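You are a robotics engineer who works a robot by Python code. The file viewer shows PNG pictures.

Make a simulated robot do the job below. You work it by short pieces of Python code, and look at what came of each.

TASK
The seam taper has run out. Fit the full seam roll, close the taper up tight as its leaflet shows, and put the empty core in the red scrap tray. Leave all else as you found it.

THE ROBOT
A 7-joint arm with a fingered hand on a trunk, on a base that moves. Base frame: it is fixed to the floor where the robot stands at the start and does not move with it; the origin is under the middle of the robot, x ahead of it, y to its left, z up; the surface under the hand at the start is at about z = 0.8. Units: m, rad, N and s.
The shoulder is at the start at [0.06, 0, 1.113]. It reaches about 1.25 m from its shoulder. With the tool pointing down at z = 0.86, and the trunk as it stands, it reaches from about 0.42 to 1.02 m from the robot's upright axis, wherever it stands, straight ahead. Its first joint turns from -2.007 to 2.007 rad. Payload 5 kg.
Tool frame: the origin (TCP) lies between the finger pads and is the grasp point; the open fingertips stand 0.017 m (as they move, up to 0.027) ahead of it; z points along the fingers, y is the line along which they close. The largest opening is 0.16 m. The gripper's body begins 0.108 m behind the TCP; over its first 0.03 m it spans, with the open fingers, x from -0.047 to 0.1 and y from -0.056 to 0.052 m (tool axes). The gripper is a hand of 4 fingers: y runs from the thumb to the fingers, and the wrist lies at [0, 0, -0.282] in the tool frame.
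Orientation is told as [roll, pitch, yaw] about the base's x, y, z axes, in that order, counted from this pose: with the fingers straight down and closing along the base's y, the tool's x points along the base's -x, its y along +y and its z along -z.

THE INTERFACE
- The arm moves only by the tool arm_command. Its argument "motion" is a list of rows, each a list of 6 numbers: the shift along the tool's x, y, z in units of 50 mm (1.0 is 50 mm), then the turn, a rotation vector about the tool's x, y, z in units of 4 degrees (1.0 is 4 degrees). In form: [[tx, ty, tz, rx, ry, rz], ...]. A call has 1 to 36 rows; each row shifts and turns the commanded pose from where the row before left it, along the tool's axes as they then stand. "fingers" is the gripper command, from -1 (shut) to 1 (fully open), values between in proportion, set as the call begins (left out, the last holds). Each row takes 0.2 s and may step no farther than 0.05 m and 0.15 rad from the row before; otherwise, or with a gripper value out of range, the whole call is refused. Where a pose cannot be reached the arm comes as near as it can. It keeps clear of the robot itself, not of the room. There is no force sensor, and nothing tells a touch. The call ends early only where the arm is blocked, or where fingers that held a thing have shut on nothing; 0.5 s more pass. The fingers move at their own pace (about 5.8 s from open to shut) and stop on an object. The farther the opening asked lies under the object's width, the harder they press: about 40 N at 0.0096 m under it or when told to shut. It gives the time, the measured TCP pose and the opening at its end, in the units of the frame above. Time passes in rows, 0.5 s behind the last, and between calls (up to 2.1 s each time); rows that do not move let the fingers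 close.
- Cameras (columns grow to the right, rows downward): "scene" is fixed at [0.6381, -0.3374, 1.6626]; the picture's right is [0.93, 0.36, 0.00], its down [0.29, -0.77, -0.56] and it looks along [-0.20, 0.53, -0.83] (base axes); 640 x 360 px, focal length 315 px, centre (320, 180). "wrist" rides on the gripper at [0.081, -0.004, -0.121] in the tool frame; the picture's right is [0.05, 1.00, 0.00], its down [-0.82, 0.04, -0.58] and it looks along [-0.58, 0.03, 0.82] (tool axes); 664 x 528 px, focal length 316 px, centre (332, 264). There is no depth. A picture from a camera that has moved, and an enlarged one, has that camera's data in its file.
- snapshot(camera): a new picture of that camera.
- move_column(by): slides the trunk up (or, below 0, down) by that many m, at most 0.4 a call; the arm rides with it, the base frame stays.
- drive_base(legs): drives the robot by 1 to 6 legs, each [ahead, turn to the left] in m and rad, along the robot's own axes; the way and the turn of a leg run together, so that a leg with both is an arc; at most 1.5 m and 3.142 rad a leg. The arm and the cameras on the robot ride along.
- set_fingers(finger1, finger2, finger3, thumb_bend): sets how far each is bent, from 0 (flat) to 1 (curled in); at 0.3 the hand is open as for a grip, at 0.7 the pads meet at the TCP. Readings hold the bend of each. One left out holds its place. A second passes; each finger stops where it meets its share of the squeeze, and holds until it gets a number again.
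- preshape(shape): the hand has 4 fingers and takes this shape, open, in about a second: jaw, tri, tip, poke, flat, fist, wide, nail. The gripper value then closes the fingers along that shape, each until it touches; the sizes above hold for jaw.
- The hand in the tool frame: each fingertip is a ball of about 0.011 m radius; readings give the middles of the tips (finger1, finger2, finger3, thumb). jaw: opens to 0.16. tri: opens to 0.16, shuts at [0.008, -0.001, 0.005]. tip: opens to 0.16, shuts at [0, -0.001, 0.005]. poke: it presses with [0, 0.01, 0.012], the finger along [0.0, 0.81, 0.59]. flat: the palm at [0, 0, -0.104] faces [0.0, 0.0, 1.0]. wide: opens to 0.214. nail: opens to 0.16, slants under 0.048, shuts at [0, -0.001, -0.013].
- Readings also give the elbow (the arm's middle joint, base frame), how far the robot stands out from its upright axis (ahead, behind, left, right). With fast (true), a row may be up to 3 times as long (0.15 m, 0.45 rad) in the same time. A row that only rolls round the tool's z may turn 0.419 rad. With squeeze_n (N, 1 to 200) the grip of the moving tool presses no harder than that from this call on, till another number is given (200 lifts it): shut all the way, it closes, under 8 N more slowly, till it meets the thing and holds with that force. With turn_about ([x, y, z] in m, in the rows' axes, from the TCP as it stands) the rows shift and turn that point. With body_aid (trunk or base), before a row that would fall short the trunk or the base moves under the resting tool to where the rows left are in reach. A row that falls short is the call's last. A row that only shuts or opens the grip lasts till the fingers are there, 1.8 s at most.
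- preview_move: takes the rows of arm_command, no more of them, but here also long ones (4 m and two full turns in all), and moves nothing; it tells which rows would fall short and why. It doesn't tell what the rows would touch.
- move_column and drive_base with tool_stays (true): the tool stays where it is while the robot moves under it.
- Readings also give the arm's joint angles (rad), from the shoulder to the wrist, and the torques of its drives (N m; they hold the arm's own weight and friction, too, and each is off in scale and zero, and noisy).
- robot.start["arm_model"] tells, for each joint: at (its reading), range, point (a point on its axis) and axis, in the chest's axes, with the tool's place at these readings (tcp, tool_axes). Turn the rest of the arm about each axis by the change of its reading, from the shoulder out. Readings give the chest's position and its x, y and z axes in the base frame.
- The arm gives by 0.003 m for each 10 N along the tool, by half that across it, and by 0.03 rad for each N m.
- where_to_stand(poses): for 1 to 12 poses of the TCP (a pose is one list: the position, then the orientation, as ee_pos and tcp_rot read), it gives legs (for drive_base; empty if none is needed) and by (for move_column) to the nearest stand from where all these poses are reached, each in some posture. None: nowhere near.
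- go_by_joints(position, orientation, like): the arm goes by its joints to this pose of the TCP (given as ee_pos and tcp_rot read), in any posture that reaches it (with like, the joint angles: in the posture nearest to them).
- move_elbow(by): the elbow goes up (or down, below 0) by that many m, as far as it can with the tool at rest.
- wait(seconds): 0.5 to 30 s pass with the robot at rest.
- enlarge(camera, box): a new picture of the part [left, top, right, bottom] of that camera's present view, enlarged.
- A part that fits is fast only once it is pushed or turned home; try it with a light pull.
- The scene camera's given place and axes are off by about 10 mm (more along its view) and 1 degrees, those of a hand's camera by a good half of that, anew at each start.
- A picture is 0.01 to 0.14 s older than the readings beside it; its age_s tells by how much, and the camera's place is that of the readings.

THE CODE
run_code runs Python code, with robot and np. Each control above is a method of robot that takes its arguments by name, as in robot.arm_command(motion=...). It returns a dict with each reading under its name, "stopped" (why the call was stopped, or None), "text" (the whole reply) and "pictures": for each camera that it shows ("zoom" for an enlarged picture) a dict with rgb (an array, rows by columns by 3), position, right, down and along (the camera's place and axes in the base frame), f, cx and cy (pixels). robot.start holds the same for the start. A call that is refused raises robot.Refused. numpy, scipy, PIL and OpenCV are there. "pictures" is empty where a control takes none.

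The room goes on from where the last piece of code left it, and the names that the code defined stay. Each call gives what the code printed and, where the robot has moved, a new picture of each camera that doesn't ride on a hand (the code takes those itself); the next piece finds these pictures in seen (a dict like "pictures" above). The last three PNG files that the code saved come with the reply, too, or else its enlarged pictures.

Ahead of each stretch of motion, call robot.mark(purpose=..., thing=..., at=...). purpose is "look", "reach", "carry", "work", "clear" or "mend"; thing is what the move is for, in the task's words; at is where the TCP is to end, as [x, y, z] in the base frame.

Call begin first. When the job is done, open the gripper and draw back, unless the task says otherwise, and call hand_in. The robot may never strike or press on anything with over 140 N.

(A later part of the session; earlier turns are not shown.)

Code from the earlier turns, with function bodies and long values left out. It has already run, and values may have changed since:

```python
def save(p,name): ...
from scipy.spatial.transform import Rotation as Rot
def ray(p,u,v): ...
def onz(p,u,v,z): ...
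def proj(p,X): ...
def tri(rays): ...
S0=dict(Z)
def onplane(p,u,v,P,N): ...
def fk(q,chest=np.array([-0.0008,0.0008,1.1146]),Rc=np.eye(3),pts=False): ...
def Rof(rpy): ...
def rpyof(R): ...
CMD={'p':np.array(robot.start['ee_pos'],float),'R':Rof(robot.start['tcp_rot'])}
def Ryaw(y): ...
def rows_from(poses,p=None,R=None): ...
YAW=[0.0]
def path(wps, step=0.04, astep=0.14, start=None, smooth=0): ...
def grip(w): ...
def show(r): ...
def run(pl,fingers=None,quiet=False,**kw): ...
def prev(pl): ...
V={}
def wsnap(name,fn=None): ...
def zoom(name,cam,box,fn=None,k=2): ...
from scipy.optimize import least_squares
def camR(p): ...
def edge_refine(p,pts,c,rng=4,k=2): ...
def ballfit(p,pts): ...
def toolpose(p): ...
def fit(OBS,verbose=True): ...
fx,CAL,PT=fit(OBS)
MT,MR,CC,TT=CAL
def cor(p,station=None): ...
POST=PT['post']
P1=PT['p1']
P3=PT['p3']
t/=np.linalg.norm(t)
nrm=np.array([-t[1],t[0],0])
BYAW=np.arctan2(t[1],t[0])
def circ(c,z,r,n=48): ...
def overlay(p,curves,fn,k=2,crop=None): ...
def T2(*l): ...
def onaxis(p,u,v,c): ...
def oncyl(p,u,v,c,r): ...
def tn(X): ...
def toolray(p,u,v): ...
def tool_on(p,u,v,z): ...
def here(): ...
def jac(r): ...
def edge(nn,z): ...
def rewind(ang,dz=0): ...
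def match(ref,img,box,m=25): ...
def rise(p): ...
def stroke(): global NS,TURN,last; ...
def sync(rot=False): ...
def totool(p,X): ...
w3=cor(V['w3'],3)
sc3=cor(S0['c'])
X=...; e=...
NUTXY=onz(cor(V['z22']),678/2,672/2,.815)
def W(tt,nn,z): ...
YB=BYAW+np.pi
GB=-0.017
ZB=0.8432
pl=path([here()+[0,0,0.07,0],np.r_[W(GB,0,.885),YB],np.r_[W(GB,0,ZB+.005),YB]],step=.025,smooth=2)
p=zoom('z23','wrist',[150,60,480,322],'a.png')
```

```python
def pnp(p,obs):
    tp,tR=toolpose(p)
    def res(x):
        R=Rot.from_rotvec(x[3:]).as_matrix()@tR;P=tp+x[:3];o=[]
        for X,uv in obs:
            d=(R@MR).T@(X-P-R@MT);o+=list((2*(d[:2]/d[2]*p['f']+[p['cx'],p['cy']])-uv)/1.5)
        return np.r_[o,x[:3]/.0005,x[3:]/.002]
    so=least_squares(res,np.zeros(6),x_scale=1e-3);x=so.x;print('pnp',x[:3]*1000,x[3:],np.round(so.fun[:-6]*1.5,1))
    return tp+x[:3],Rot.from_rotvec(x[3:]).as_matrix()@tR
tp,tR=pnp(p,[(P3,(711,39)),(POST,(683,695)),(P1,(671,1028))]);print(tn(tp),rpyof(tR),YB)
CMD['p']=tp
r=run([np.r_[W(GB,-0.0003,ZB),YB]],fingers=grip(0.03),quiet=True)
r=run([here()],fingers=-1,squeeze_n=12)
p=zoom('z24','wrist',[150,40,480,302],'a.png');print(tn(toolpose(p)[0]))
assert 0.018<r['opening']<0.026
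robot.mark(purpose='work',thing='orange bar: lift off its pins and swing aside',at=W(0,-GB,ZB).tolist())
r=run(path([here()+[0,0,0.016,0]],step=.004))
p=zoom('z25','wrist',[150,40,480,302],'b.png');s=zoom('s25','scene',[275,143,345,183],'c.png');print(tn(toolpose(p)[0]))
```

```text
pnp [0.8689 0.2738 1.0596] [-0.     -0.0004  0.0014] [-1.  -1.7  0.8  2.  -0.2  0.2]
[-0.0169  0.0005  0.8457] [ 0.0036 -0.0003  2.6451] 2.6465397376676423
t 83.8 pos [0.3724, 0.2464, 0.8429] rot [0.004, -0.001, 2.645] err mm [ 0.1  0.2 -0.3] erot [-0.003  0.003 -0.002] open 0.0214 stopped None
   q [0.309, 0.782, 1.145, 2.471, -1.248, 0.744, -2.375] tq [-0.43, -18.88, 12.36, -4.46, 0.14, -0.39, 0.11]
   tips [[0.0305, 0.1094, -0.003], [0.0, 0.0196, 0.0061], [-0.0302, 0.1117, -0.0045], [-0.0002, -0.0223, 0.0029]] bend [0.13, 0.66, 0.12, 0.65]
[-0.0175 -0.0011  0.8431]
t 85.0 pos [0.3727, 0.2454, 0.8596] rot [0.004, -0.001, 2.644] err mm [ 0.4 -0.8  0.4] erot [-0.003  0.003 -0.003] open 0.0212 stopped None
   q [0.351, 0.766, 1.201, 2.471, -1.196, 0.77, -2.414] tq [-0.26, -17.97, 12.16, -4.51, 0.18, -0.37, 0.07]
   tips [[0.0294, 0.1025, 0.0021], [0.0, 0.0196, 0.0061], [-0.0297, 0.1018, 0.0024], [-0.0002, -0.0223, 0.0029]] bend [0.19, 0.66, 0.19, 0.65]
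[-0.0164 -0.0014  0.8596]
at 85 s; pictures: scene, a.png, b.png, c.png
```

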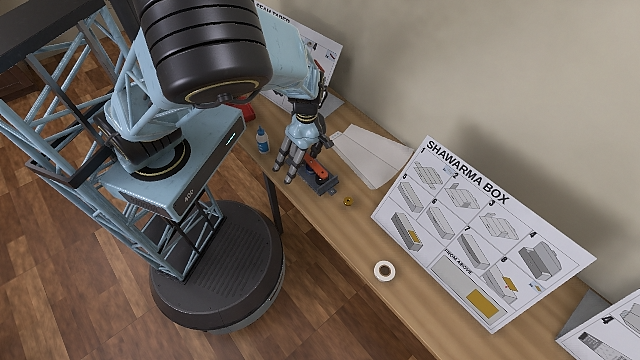

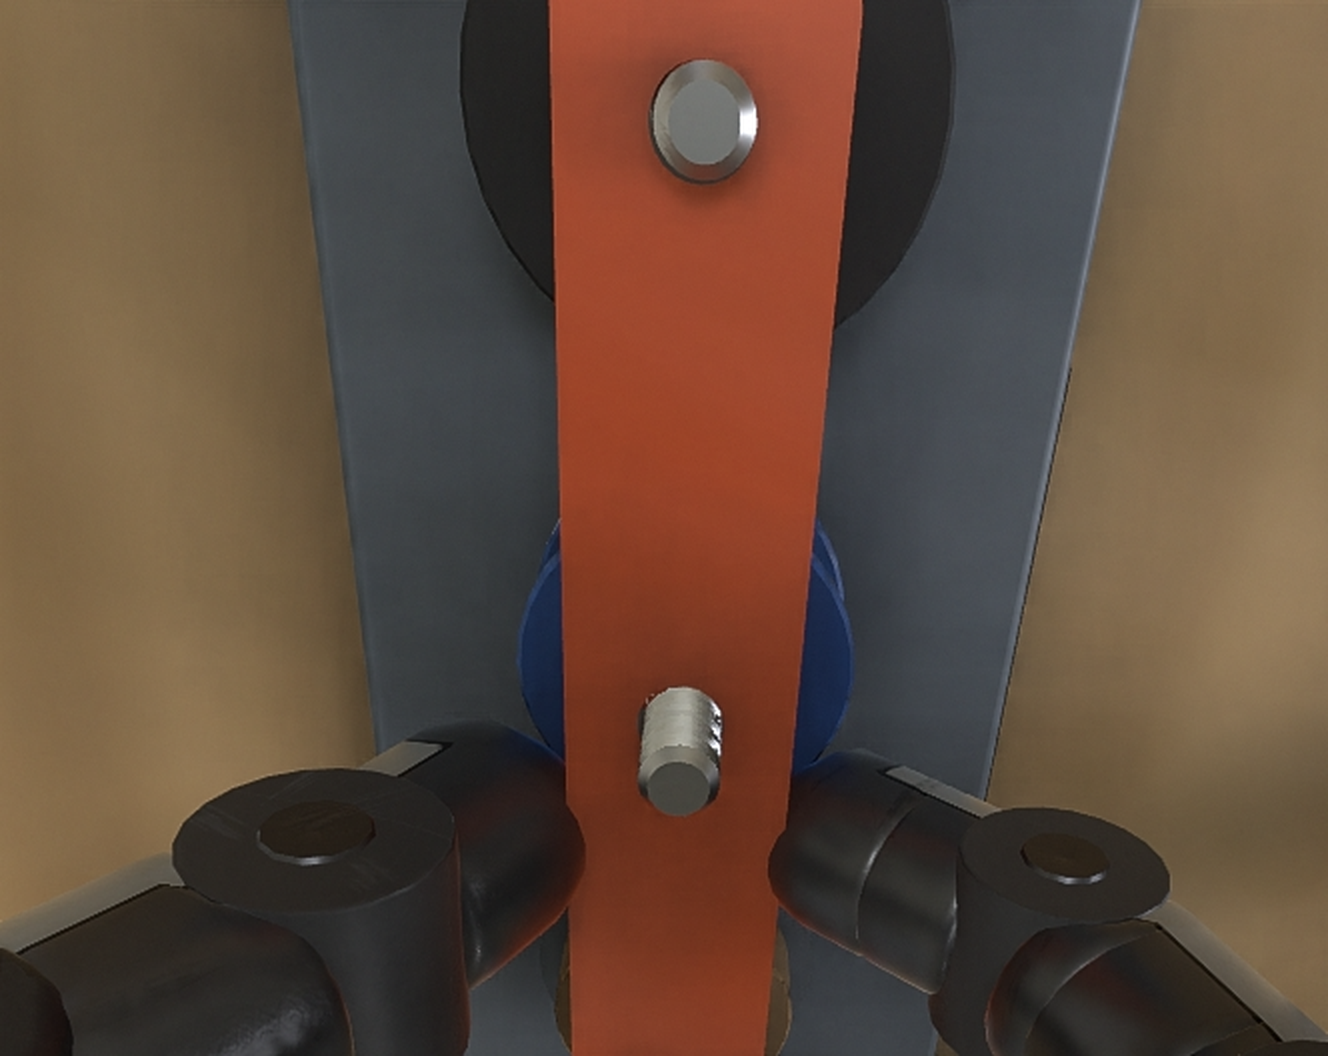

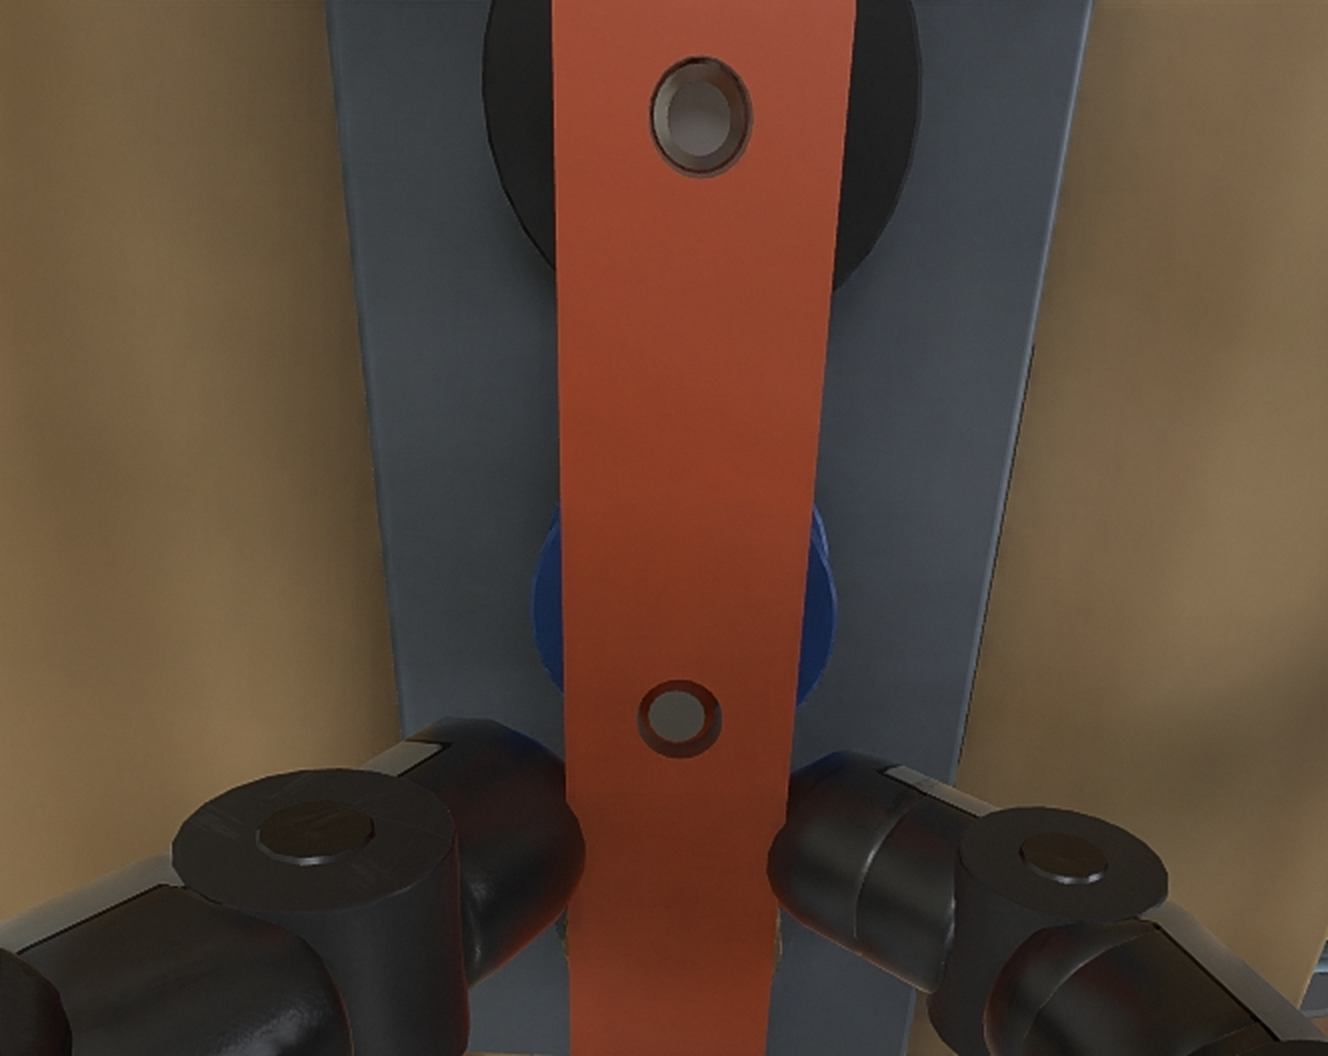

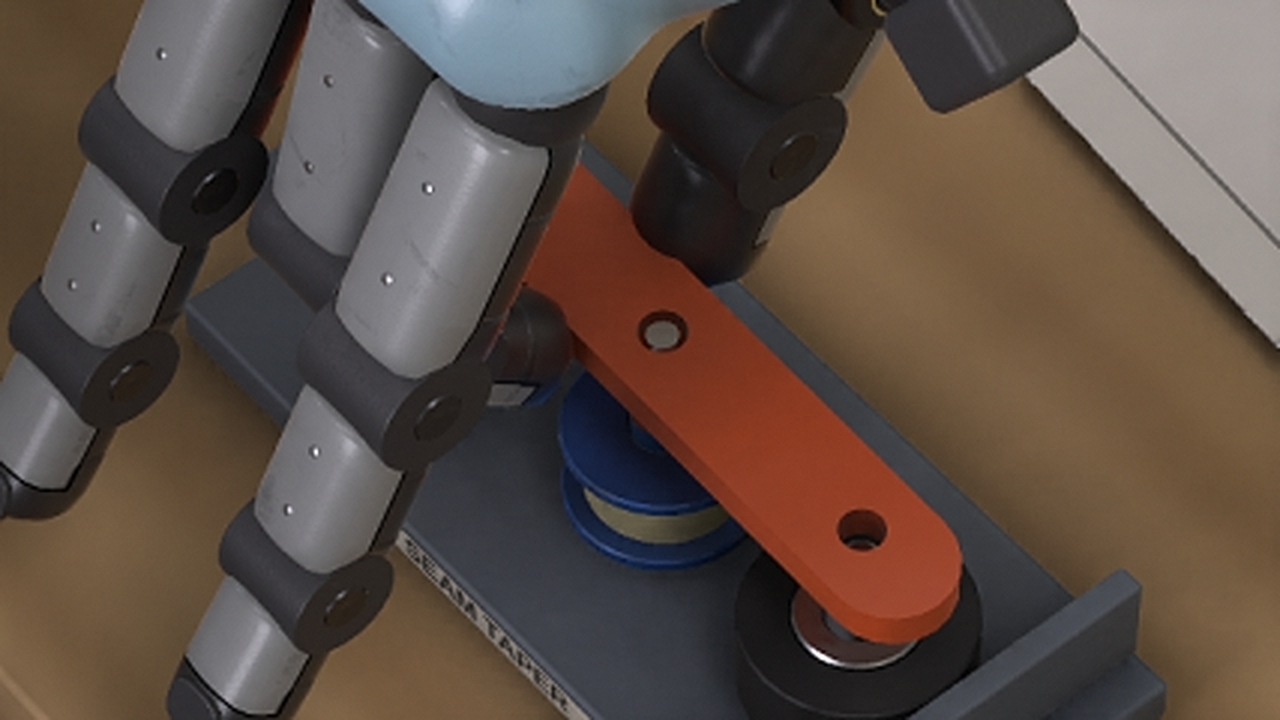

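```python
s=cor(V['s25']);print('mid',onaxis(s,663,331,POST),'post',onaxis(s,662,335,POST),'p3 hole',onaxis(s,862,529,P3))
print(T2((s,862,529),(cor(V['z25']),701,117)),T2((s,663,331),(cor(V['z25']),679,719)))
print('hole in tool',tool_on(V['z25'],679,719,0.0025))
```

```text
mid (np.float64(0.8567446186541606), np.float64(0.00017959645078806957)) post (np.float64(0.8556019478739085), np.float64(6.7078762717715816e-06)) p3 hole (np.float64(0.8542393992263574), np.float64(6.80007749123801e-05))
(array([0.4345, 0.2119, 0.8557]), [np.float64(0.0004047183978375061), np.float64(0.00040471839783752023)]) (array([0.3881, 0.2368, 0.8592]), [np.float64(0.00012829860311845863), np.float64(0.00012829860311861142)])
hole in tool [ 0.0166 -0.0004  0.0025]
at 85 s; pictures: none, as the robot has not moved
```

```python
def swing(h,ang,dz,n,c=POST):
    out=[]
    for f in np.arange(1,n+1)/n:
        d=Rot.from_euler('z',ang*f).apply((h[:3]-c)*[1,1,0]);out.append(np.r_[c[:2]+d[:2],h[2]+dz*f,h[3]+ang*f])
    return out
h=here()+[0,0,0.0025,0]
c=CMD['p']+CMD['R']@np.array([0.0166,-0.0004,0])
pl=[h]+swing(h,-0.5,0,5,c);pl+=swing(pl[-1],-(np.pi/2-.5),-0.005,8,c)
r=run(pl)
p=zoom('z26','wrist',[100,10,540,360],'a.png');s=zoom('s26','scene',[275,143,345,183],'b.png');print(tn(toolpose(p)[0]))
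```

```text
t 88.2 pos [0.3949, 0.2541, 0.8581] rot [0.001, 0.005, 1.076] err mm [0.3 0.7 1.4] erot [-0.004  0.003  0.   ] open 0.0212 stopped None
   q [0.14, 0.569, 0.904, 2.419, -0.937, 0.555, -1.105] tq [-0.24, -18.27, 8.55, -5.61, 0.19, -0.51, 0.09]
   tips [[0.0294, 0.1025, 0.0021], [0.0003, 0.019, 0.0055], [-0.0297, 0.1018, 0.0024], [-0.0002, -0.0223, 0.0029]] bend [0.19, 0.66, 0.19, 0.64]
[-0.0013  0.0163  0.8587]
at 88 s; pictures: scene, a.png, b.png
```

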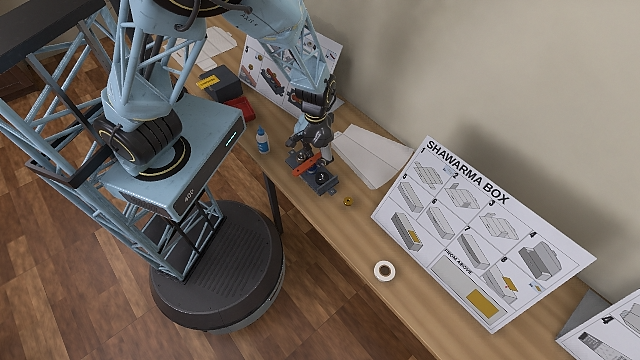

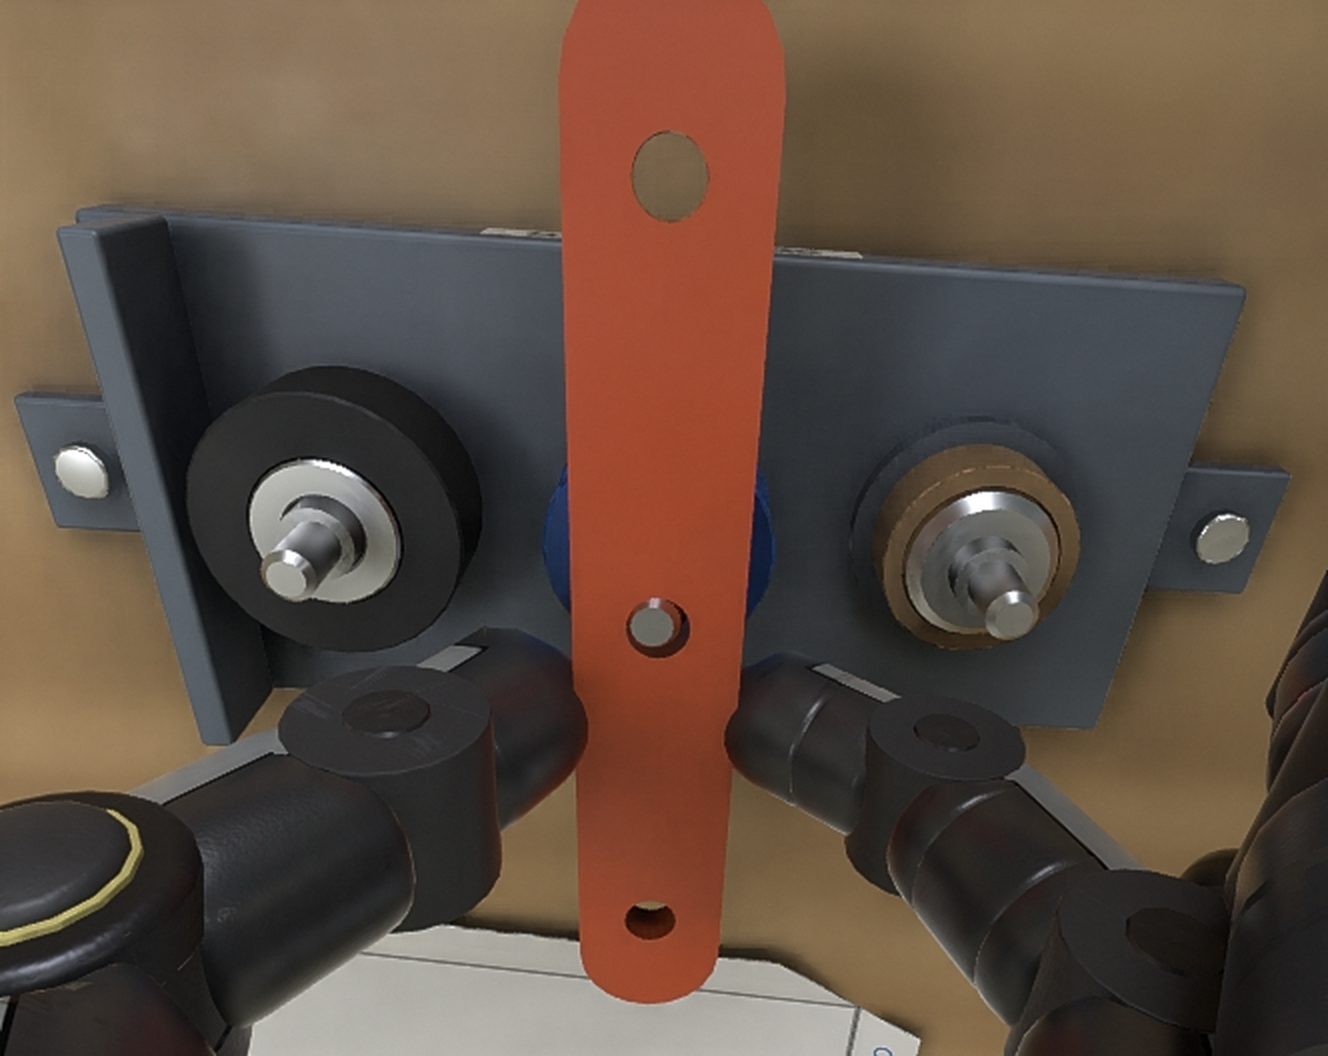

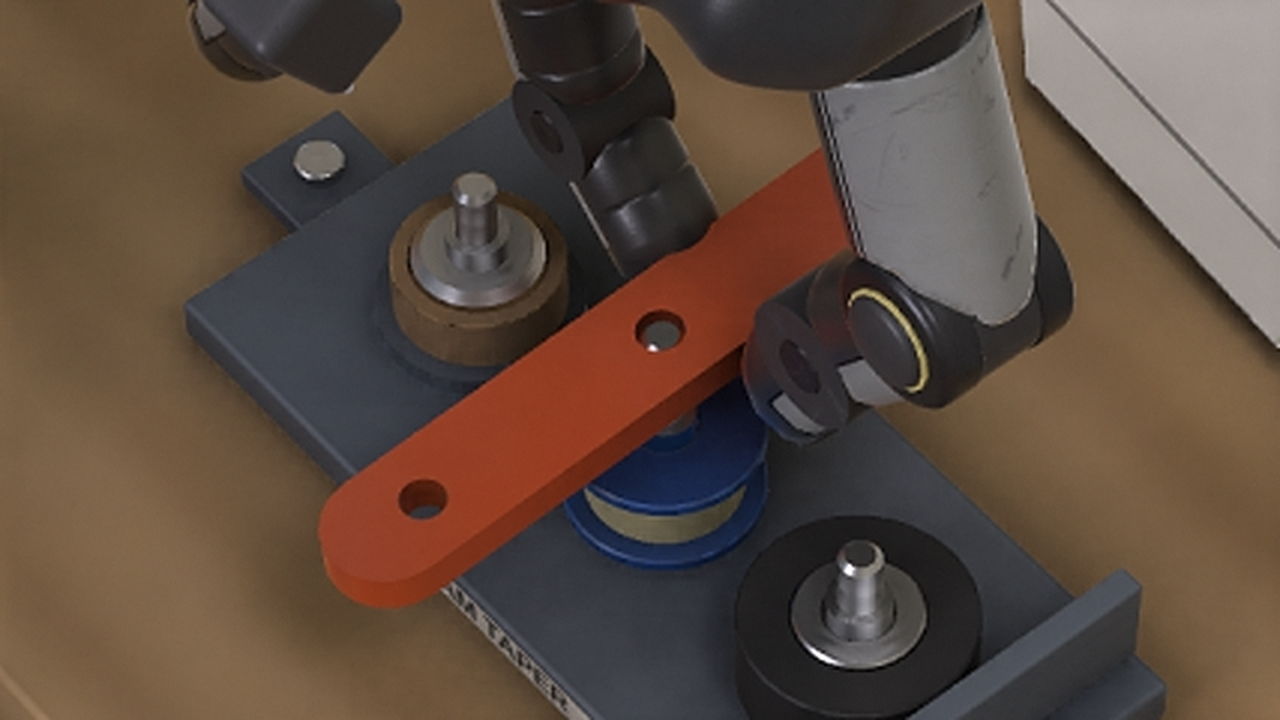

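```python
tp,tR=pnp(V['z26'],[(P3,(286,578)),(POST,(653,626)),(P1,(1010,619)),(PT['b1'],(1223,540)),(PT['b2'],(80,472))]);print(tn(tp),rpyof(tR))
s=cor(V['s26']);print(onaxis(s,660,330,POST),onaxis(s,423,499,W(0,-.0533,0)))
r=run(path([here()+np.r_[0.0005*t,0]+[0,0,-0.003,0],here()+np.r_[0.0005*t,0]+[0,0,-0.0135,0]],step=.004))
p=zoom('z27','wrist',[100,10,540,360],'a.png');s=zoom('s27','scene',[275,143,345,183],'b.png');print(tn(toolpose(p)[0]))
```

```text
pnp [-0.0474  0.7579 -0.3322] [0.0019 0.0005 0.0015] [ 0.3 -0.7 -1.6  0.3  0.9 -1.5 -0.2  1.1  1.3  1.7]
[-0.0017  0.017   0.8584] [0.0025 0.0041 1.0772]
(np.float64(0.8570433250736266), np.float64(0.0003432097637411492)) (np.float64(0.8538750407641764), np.float64(0.00014210044782150068))
t 89.4 pos [0.3948, 0.2531, 0.8452] rot [-0.001, 0.004, 1.077] err mm [-0.2 -0.1  2. ] erot [-0.004  0.001  0.001] open 0.0212 stopped None
   q [0.105, 0.588, 0.86, 2.421, -0.983, 0.532, -1.07] tq [-0.68, -18.2, 7.66, -5.47, 0.1, -0.27, 0.14]
   tips [[0.0294, 0.1025, 0.0021], [0.0003, 0.019, 0.0055], [-0.0297, 0.1018, 0.0024], [-0.0002, -0.0223, 0.0029]] bend [0.19, 0.66, 0.19, 0.64]
[-0.001   0.0156  0.8447]
at 89 s; pictures: scene, a.png, b.png
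```

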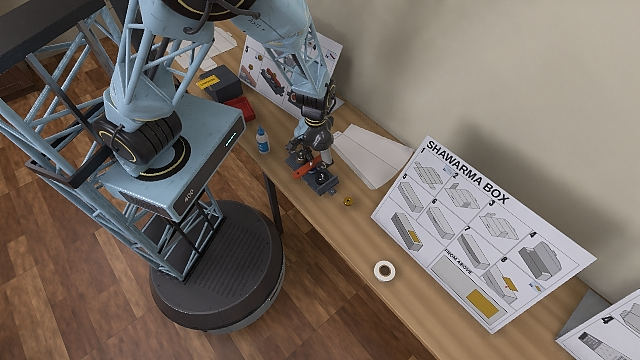

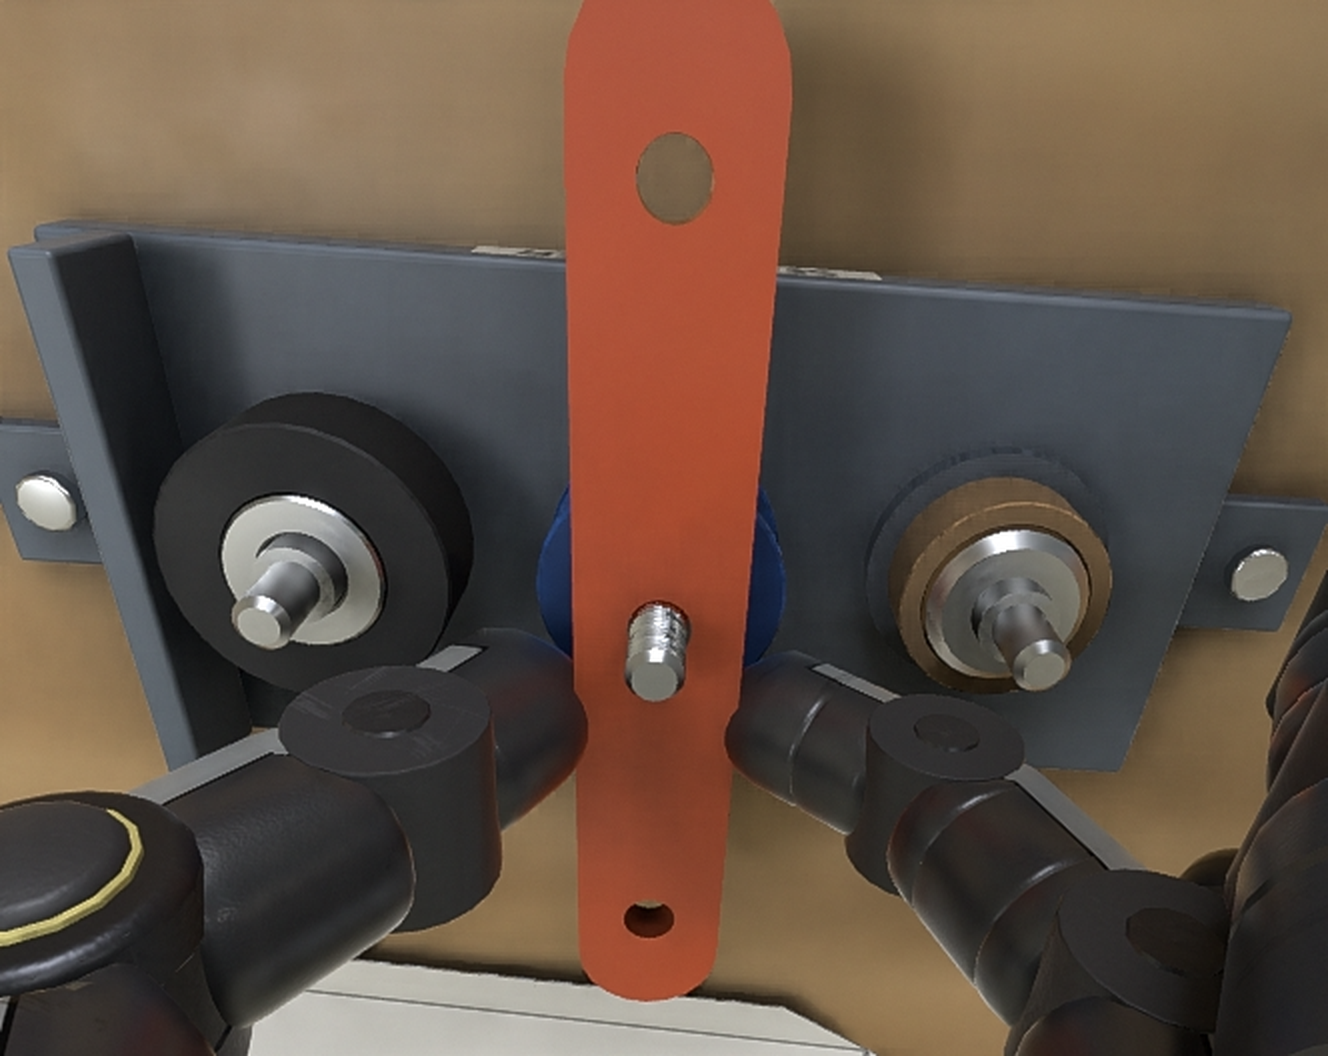

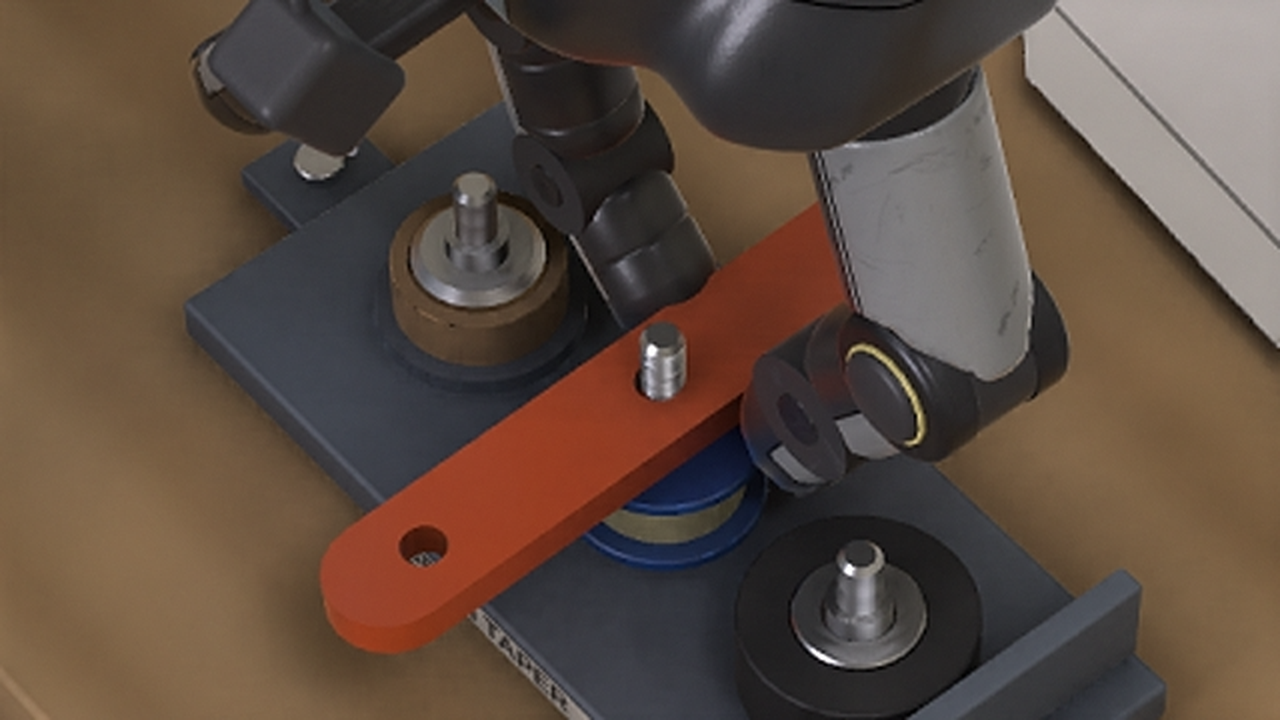

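```python
robot.mark(purpose='clear',thing='orange bar',at=CMD['p'].tolist())
r=run([here()],fingers=grip(0.034))
p=zoom('z28','wrist',[100,10,540,360]);s=zoom('s28','scene',[275,143,345,183],'b.png');print(tn(toolpose(p)[0]))
BARPOSE=np.r_[toolpose(p)[0],YAW[0]]
p2=zoom('z29','wrist',[370,150,496,250])
def cor2(p,tp,tR):
    q=dict(p);R=tR@MR;q.update(position=tp+tR@MT,right=R[:,0],down=R[:,1],along=R[:,2]);return q
d=[match(V['z27']['rgb'],p['rgb'],(u//2-12,v//2-12,u//2+12,v//2+12),8)[0]*2+[u,v] for u,v in[(258,623),(654,680),(1040,668),(1258,575),(44,503)]]
tp,tR=pnp(p,list(zip([P3,POST,P1,PT['b1'],PT['b2']],d)));print(tn(tp))
cv=[circ(P1,.826,.0162),circ(P1,.8135,.0162),circ(P1,.826,.0128),circ(P1,.829,.0102),circ(P1,.8125,.02)]
overlay(cor2(p2,tp,tR),cv,'a.png');overlay(cor(V['s28']),cv,'c.png',4,[600,250,1400,850])
```

```text
t 90.9 pos [0.3949, 0.2534, 0.845] rot [0.0, 0.005, 1.079] err mm [-0.1  0.2  1.8] erot [-0.004  0.002  0.003] open 0.0351 stopped None
   q [0.103, 0.59, 0.859, 2.421, -0.984, 0.532, -1.07] tq [-0.67, -18.78, 7.87, -5.05, 0.05, -0.45, 0.13]
   tips [[0.0289, 0.12, -0.011], [-0.0007, 0.0283, 0.006], [-0.0297, 0.1161, -0.0057], [0.0004, -0.0297, 0.0035]] bend [0.04, 0.61, 0.08, 0.61]
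[-0.0011  0.0158  0.8446]
pnp [0.2967 0.4062 0.3307] [0.0014 0.0018 0.0012] [-0.1  0.3 -1.5  0.2 -0.3 -1.1  1.6  1.2  0.9  0.5]
[-0.001   0.0163  0.8449]
at 91 s; pictures: scene, b.png, a.png, c.png
```

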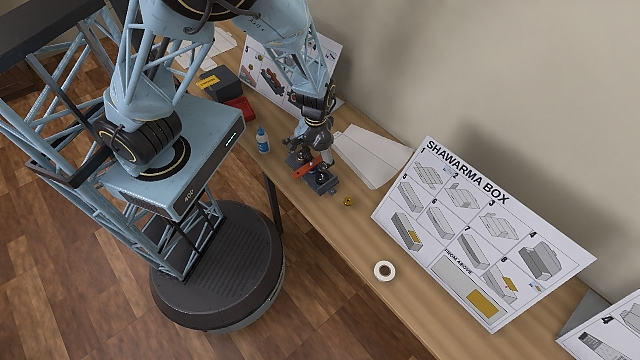

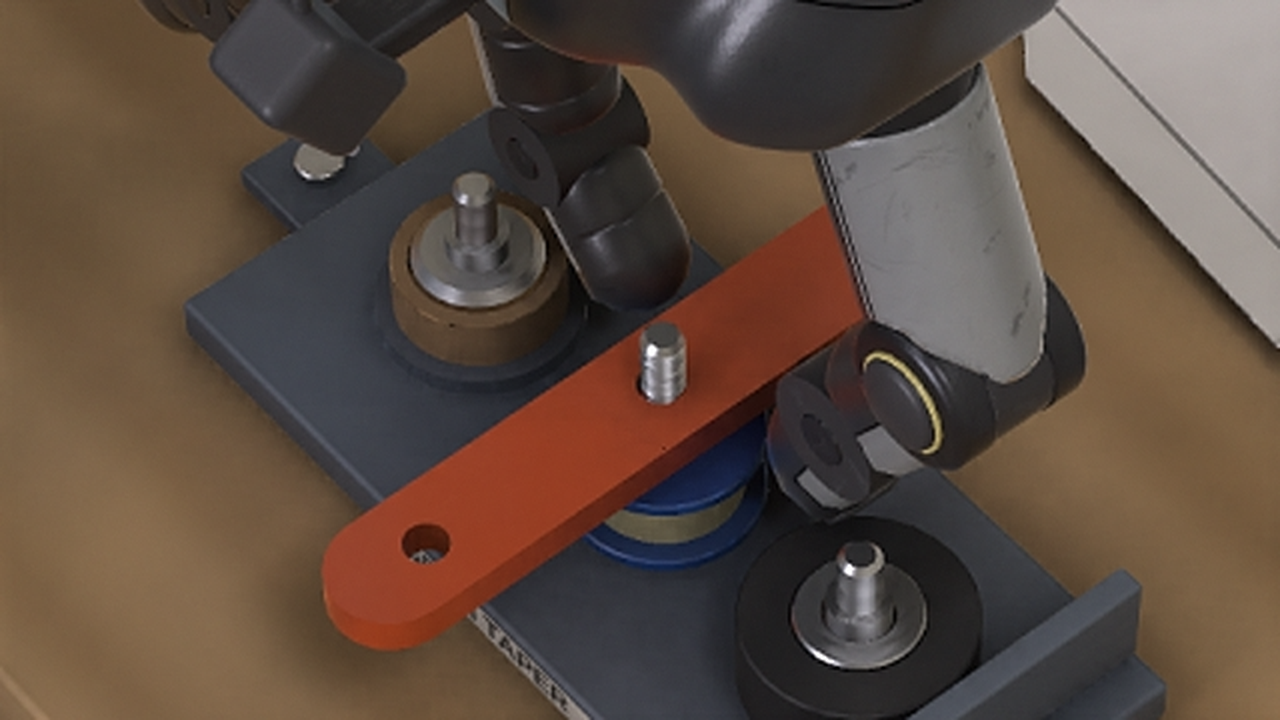

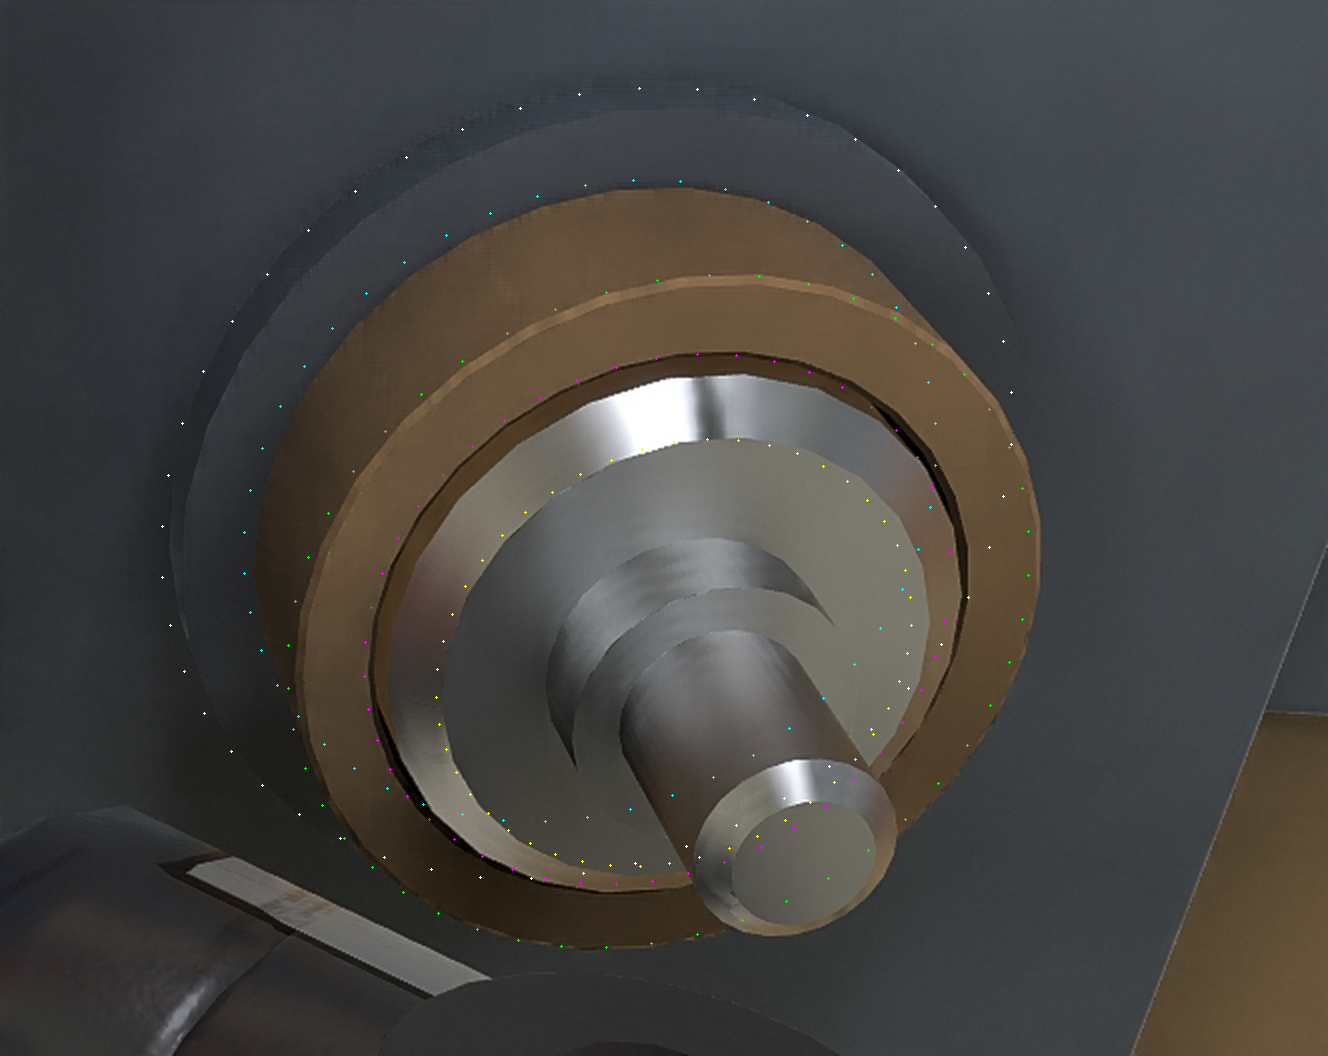

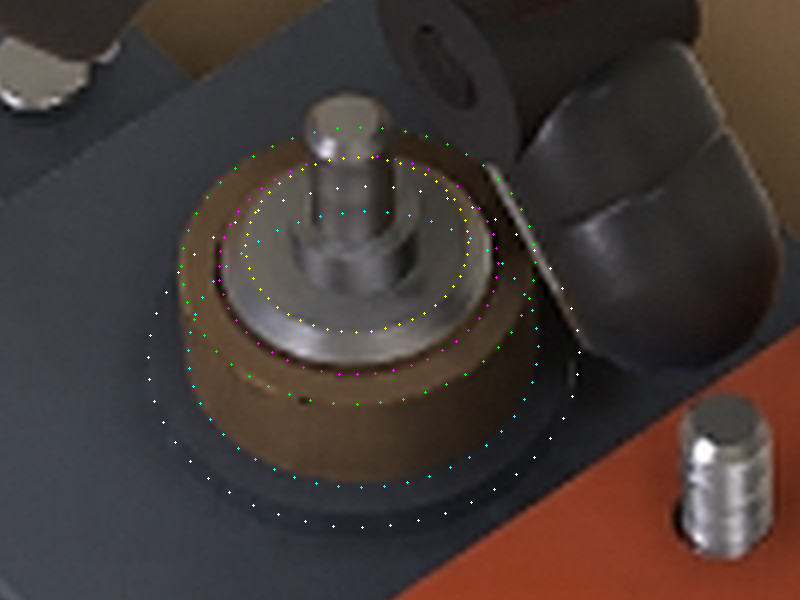

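```python
CMD['p']=tp;BARPOSE=np.r_[tp,YAW[0]]
HUB=P1-0.0002*t;YC=YB-0.2
robot.mark(purpose='reach',thing='empty core',at=[HUB[0],HUB[1],0.829])
h=here()
pl=path([h+[0,0,0.036,0]],step=.018)
pl+=path([np.r_[W(-0.027,0.008,.888),(h[3]+YC)/2],[HUB[0],HUB[1],.878,YC]],start=pl[-1])
pl+=path([[HUB[0],HUB[1],.833,YC]],step=.015,start=pl[-1])
prev(pl+[np.r_[HUB[:2],.828,YC]])
```

```text
every row is in reach
fingertips at the last pose, as now bent (base frame): [[0.287, 0.153, 0.838], [0.323, 0.243, 0.821], [0.244, 0.195, 0.835], [0.36, 0.287, 0.823]]
at 91 s; pictures: scene
```

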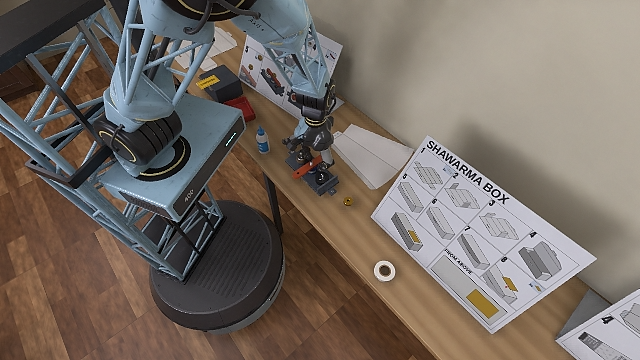

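```python
def botclear(pl):
    m=9
    for w in pl:
        R=Ryaw(w[3])
        for x in(-.03,.03):
            for y in(.095,.125): m=min(m,np.linalg.norm((w[:3]+R@[x,y,0]-PT['bot'])[:2])-.02-.013)
    return m
print(botclear(pl))
pl=path([h+[0,0,0.036,0]],step=.018)
pl+=path([np.r_[W(-0.010,0.012,.888),h[3]+0.95],[HUB[0],HUB[1],.878,YC]],start=pl[-1],smooth=1,step=.02)
pl+=path([[HUB[0],HUB[1],.834,YC]],step=.015,start=pl[-1])
print(botclear(pl))
r=run(pl,fingers=grip(0.044))
p=zoom('z30','wrist',[140,20,500,306],'a.png');s=zoom('s30','scene',[265,135,345,180],'b.png');print(tn(toolpose(p)[0]),tn(HUB))
```

```text
0.002179929233959344
0.022756438911739035
t 94.4 pos [0.3412, 0.2635, 0.8321] rot [0.007, -0.002, 2.443] err mm [ 0.7 -0.3 -1.9] erot [-0.004  0.006 -0.004] open 0.045 stopped None
   q [0.206, 0.777, 1.108, 2.499, -1.285, 0.712, -2.053] tq [-0.58, -19.04, 12.18, -3.58, 0.05, -0.54, 0.16]
   tips [[0.0308, 0.1193, -0.0102], [0.0, 0.0334, 0.0055], [-0.0297, 0.1236, -0.0154], [0.0002, -0.0345, 0.0044]] bend [0.05, 0.59, 0.02, 0.59]
[-0.0533  0.0004  0.8326] [-0.0534  0.0001  0.8464]
at 94 s; pictures: scene, a.png, b.png
```

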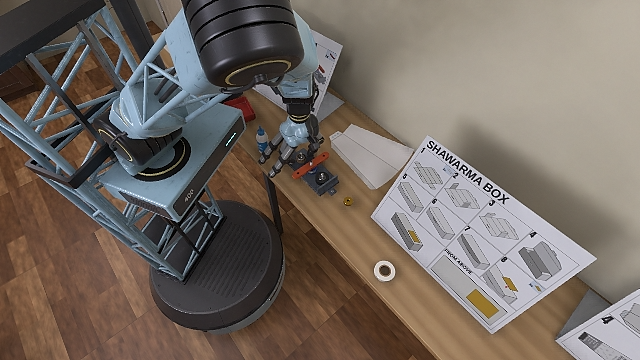

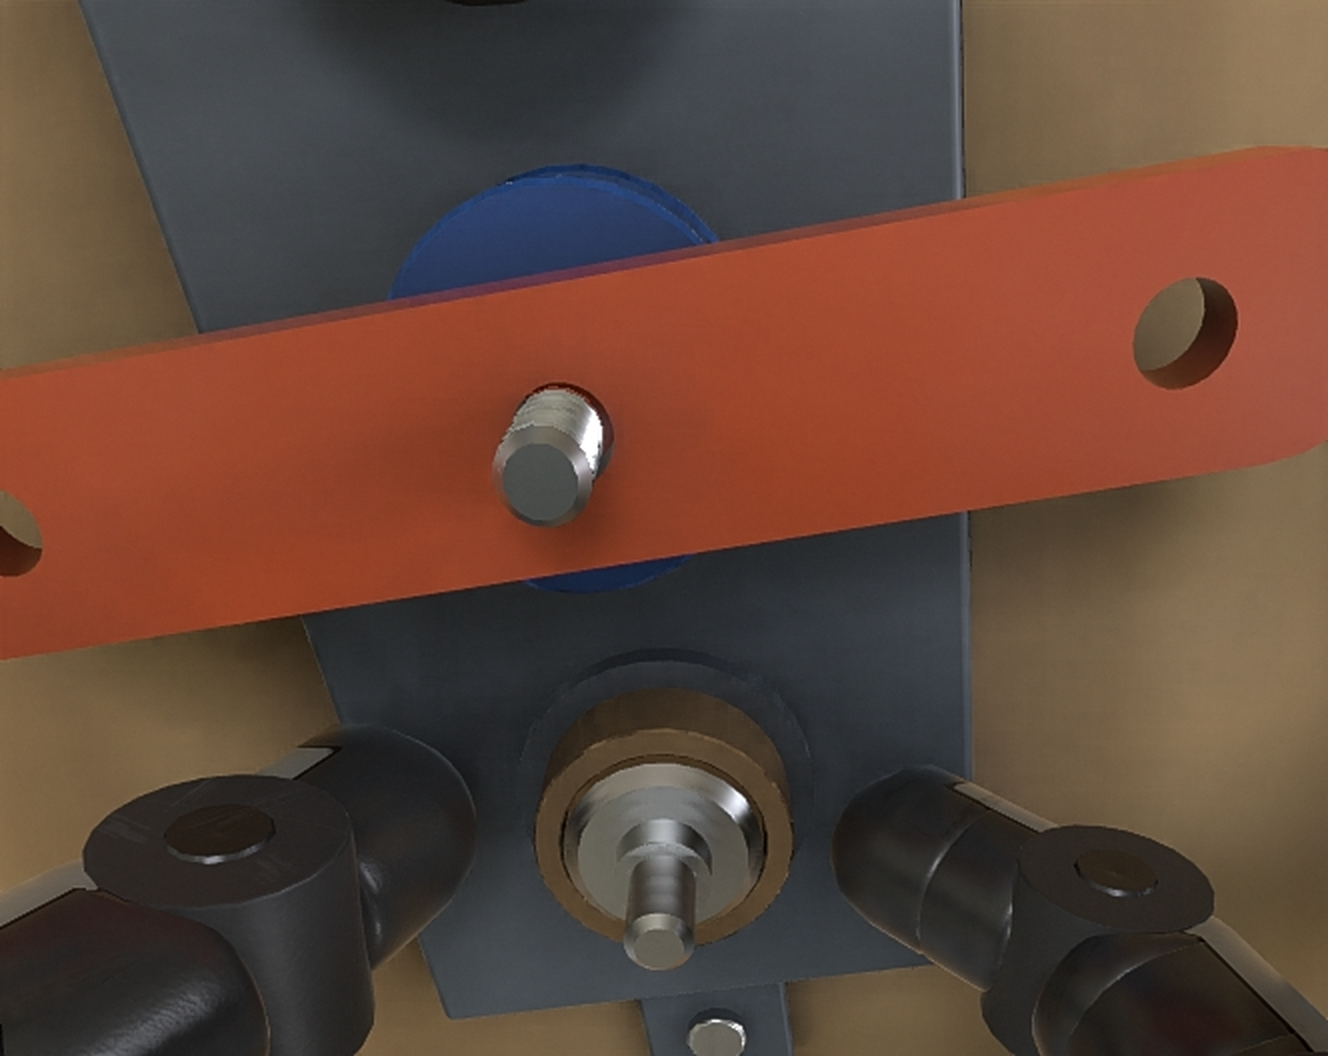

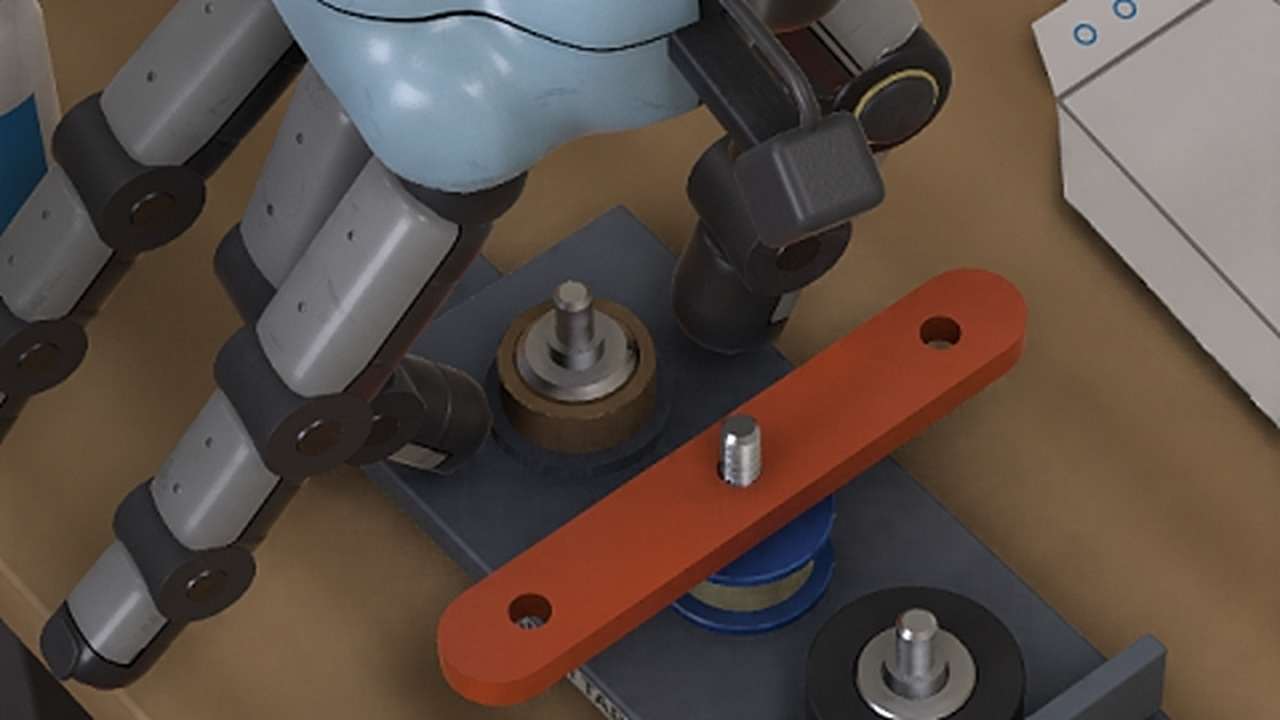

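```python
tp,tR=pnp(p,[(POST,(540,482)),(P1,(658,948)),(PT['b1'],(716,1040)),(PT['c2'],(446,1019))]);print(tn(tp),rpyof(tR),'hub in tool',tR.T@(np.r_[HUB[:2],.826]-tp))
CMD['p']=tp
tg=np.r_[HUB[:2],0.829]-Ryaw(YC)@[0,-0.0005,0]
r=run([np.r_[tg,YC]],fingers=grip(0.039),quiet=True)
r=run([here()],fingers=-1,squeeze_n=8)
p=zoom('z31','wrist',[140,20,500,306],'a.png');print(tn(toolpose(p)[0]))
assert 0.026<r['opening']<0.035
TRAY=np.array([0.040,0.388])
robot.mark(purpose='carry',thing='empty core to the red scrap tray',at=[TRAY[0],TRAY[1],0.825])
r=run(path([here()+[0,0,0.016,0]],step=.004)+path([here()+[0,0,0.045,0]],step=.015,start=here()+[0,0,0.016,0]))
p=zoom('z32','wrist',[140,20,500,306],'b.png');print(tn(toolpose(p)[0]));p=wsnap('w32','c.png')
```

```text
pnp [ 0.9566 -0.4334 -0.6474] [0.0005 0.0023 0.001 ] [-0.5 -0.1 -0.4 -3.1 -0.1  3.1  1.4 -0.3]
[-0.0523  0.0005  0.832 ] [ 0.0079 -0.0042  2.4437] hub in tool [-0.0009  0.0005  0.006 ]
t 96.6 pos [0.3384, 0.2632, 0.8291] rot [0.004, 0.0, 2.441] err mm [-1.8 -0.2  0.1] erot [-0.003  0.003 -0.006] open 0.0291 stopped None
   q [0.199, 0.777, 1.101, 2.503, -1.297, 0.707, -2.039] tq [-0.57, -18.59, 10.77, -3.7, 0.28, -0.29, 0.05]
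   tips [[0.0302, 0.1114, -0.0041], [-0.0003, 0.0244, 0.0058], [-0.0305, 0.1108, -0.0023], [-0.0002, -0.0274, 0.0034]] bend [0.13, 0.64, 0.13, 0.63]
[-0.0548 -0.001   0.8295]
t 98.3 pos [0.3391, 0.2637, 0.8754] rot [0.004, 0.0, 2.441] err mm [-1.1  0.3  1.4] erot [-0.003  0.003 -0.006] open 0.0282 stopped None
   q [0.3, 0.709, 1.241, 2.499, -1.127, 0.749, -2.164] tq [-0.81, -17.05, 11.21, -5.35, 0.11, -0.24, 0.1]
   tips [[0.0296, 0.0952, 0.004], [-0.0003, 0.0244, 0.0058], [-0.0302, 0.0954, 0.0038], [-0.0006, -0.0265, 0.0044]] bend [0.27, 0.63, 0.27, 0.63]
[-0.0549 -0.0018  0.8757]
at 98 s; pictures: scene, a.png, b.png, c.png
```

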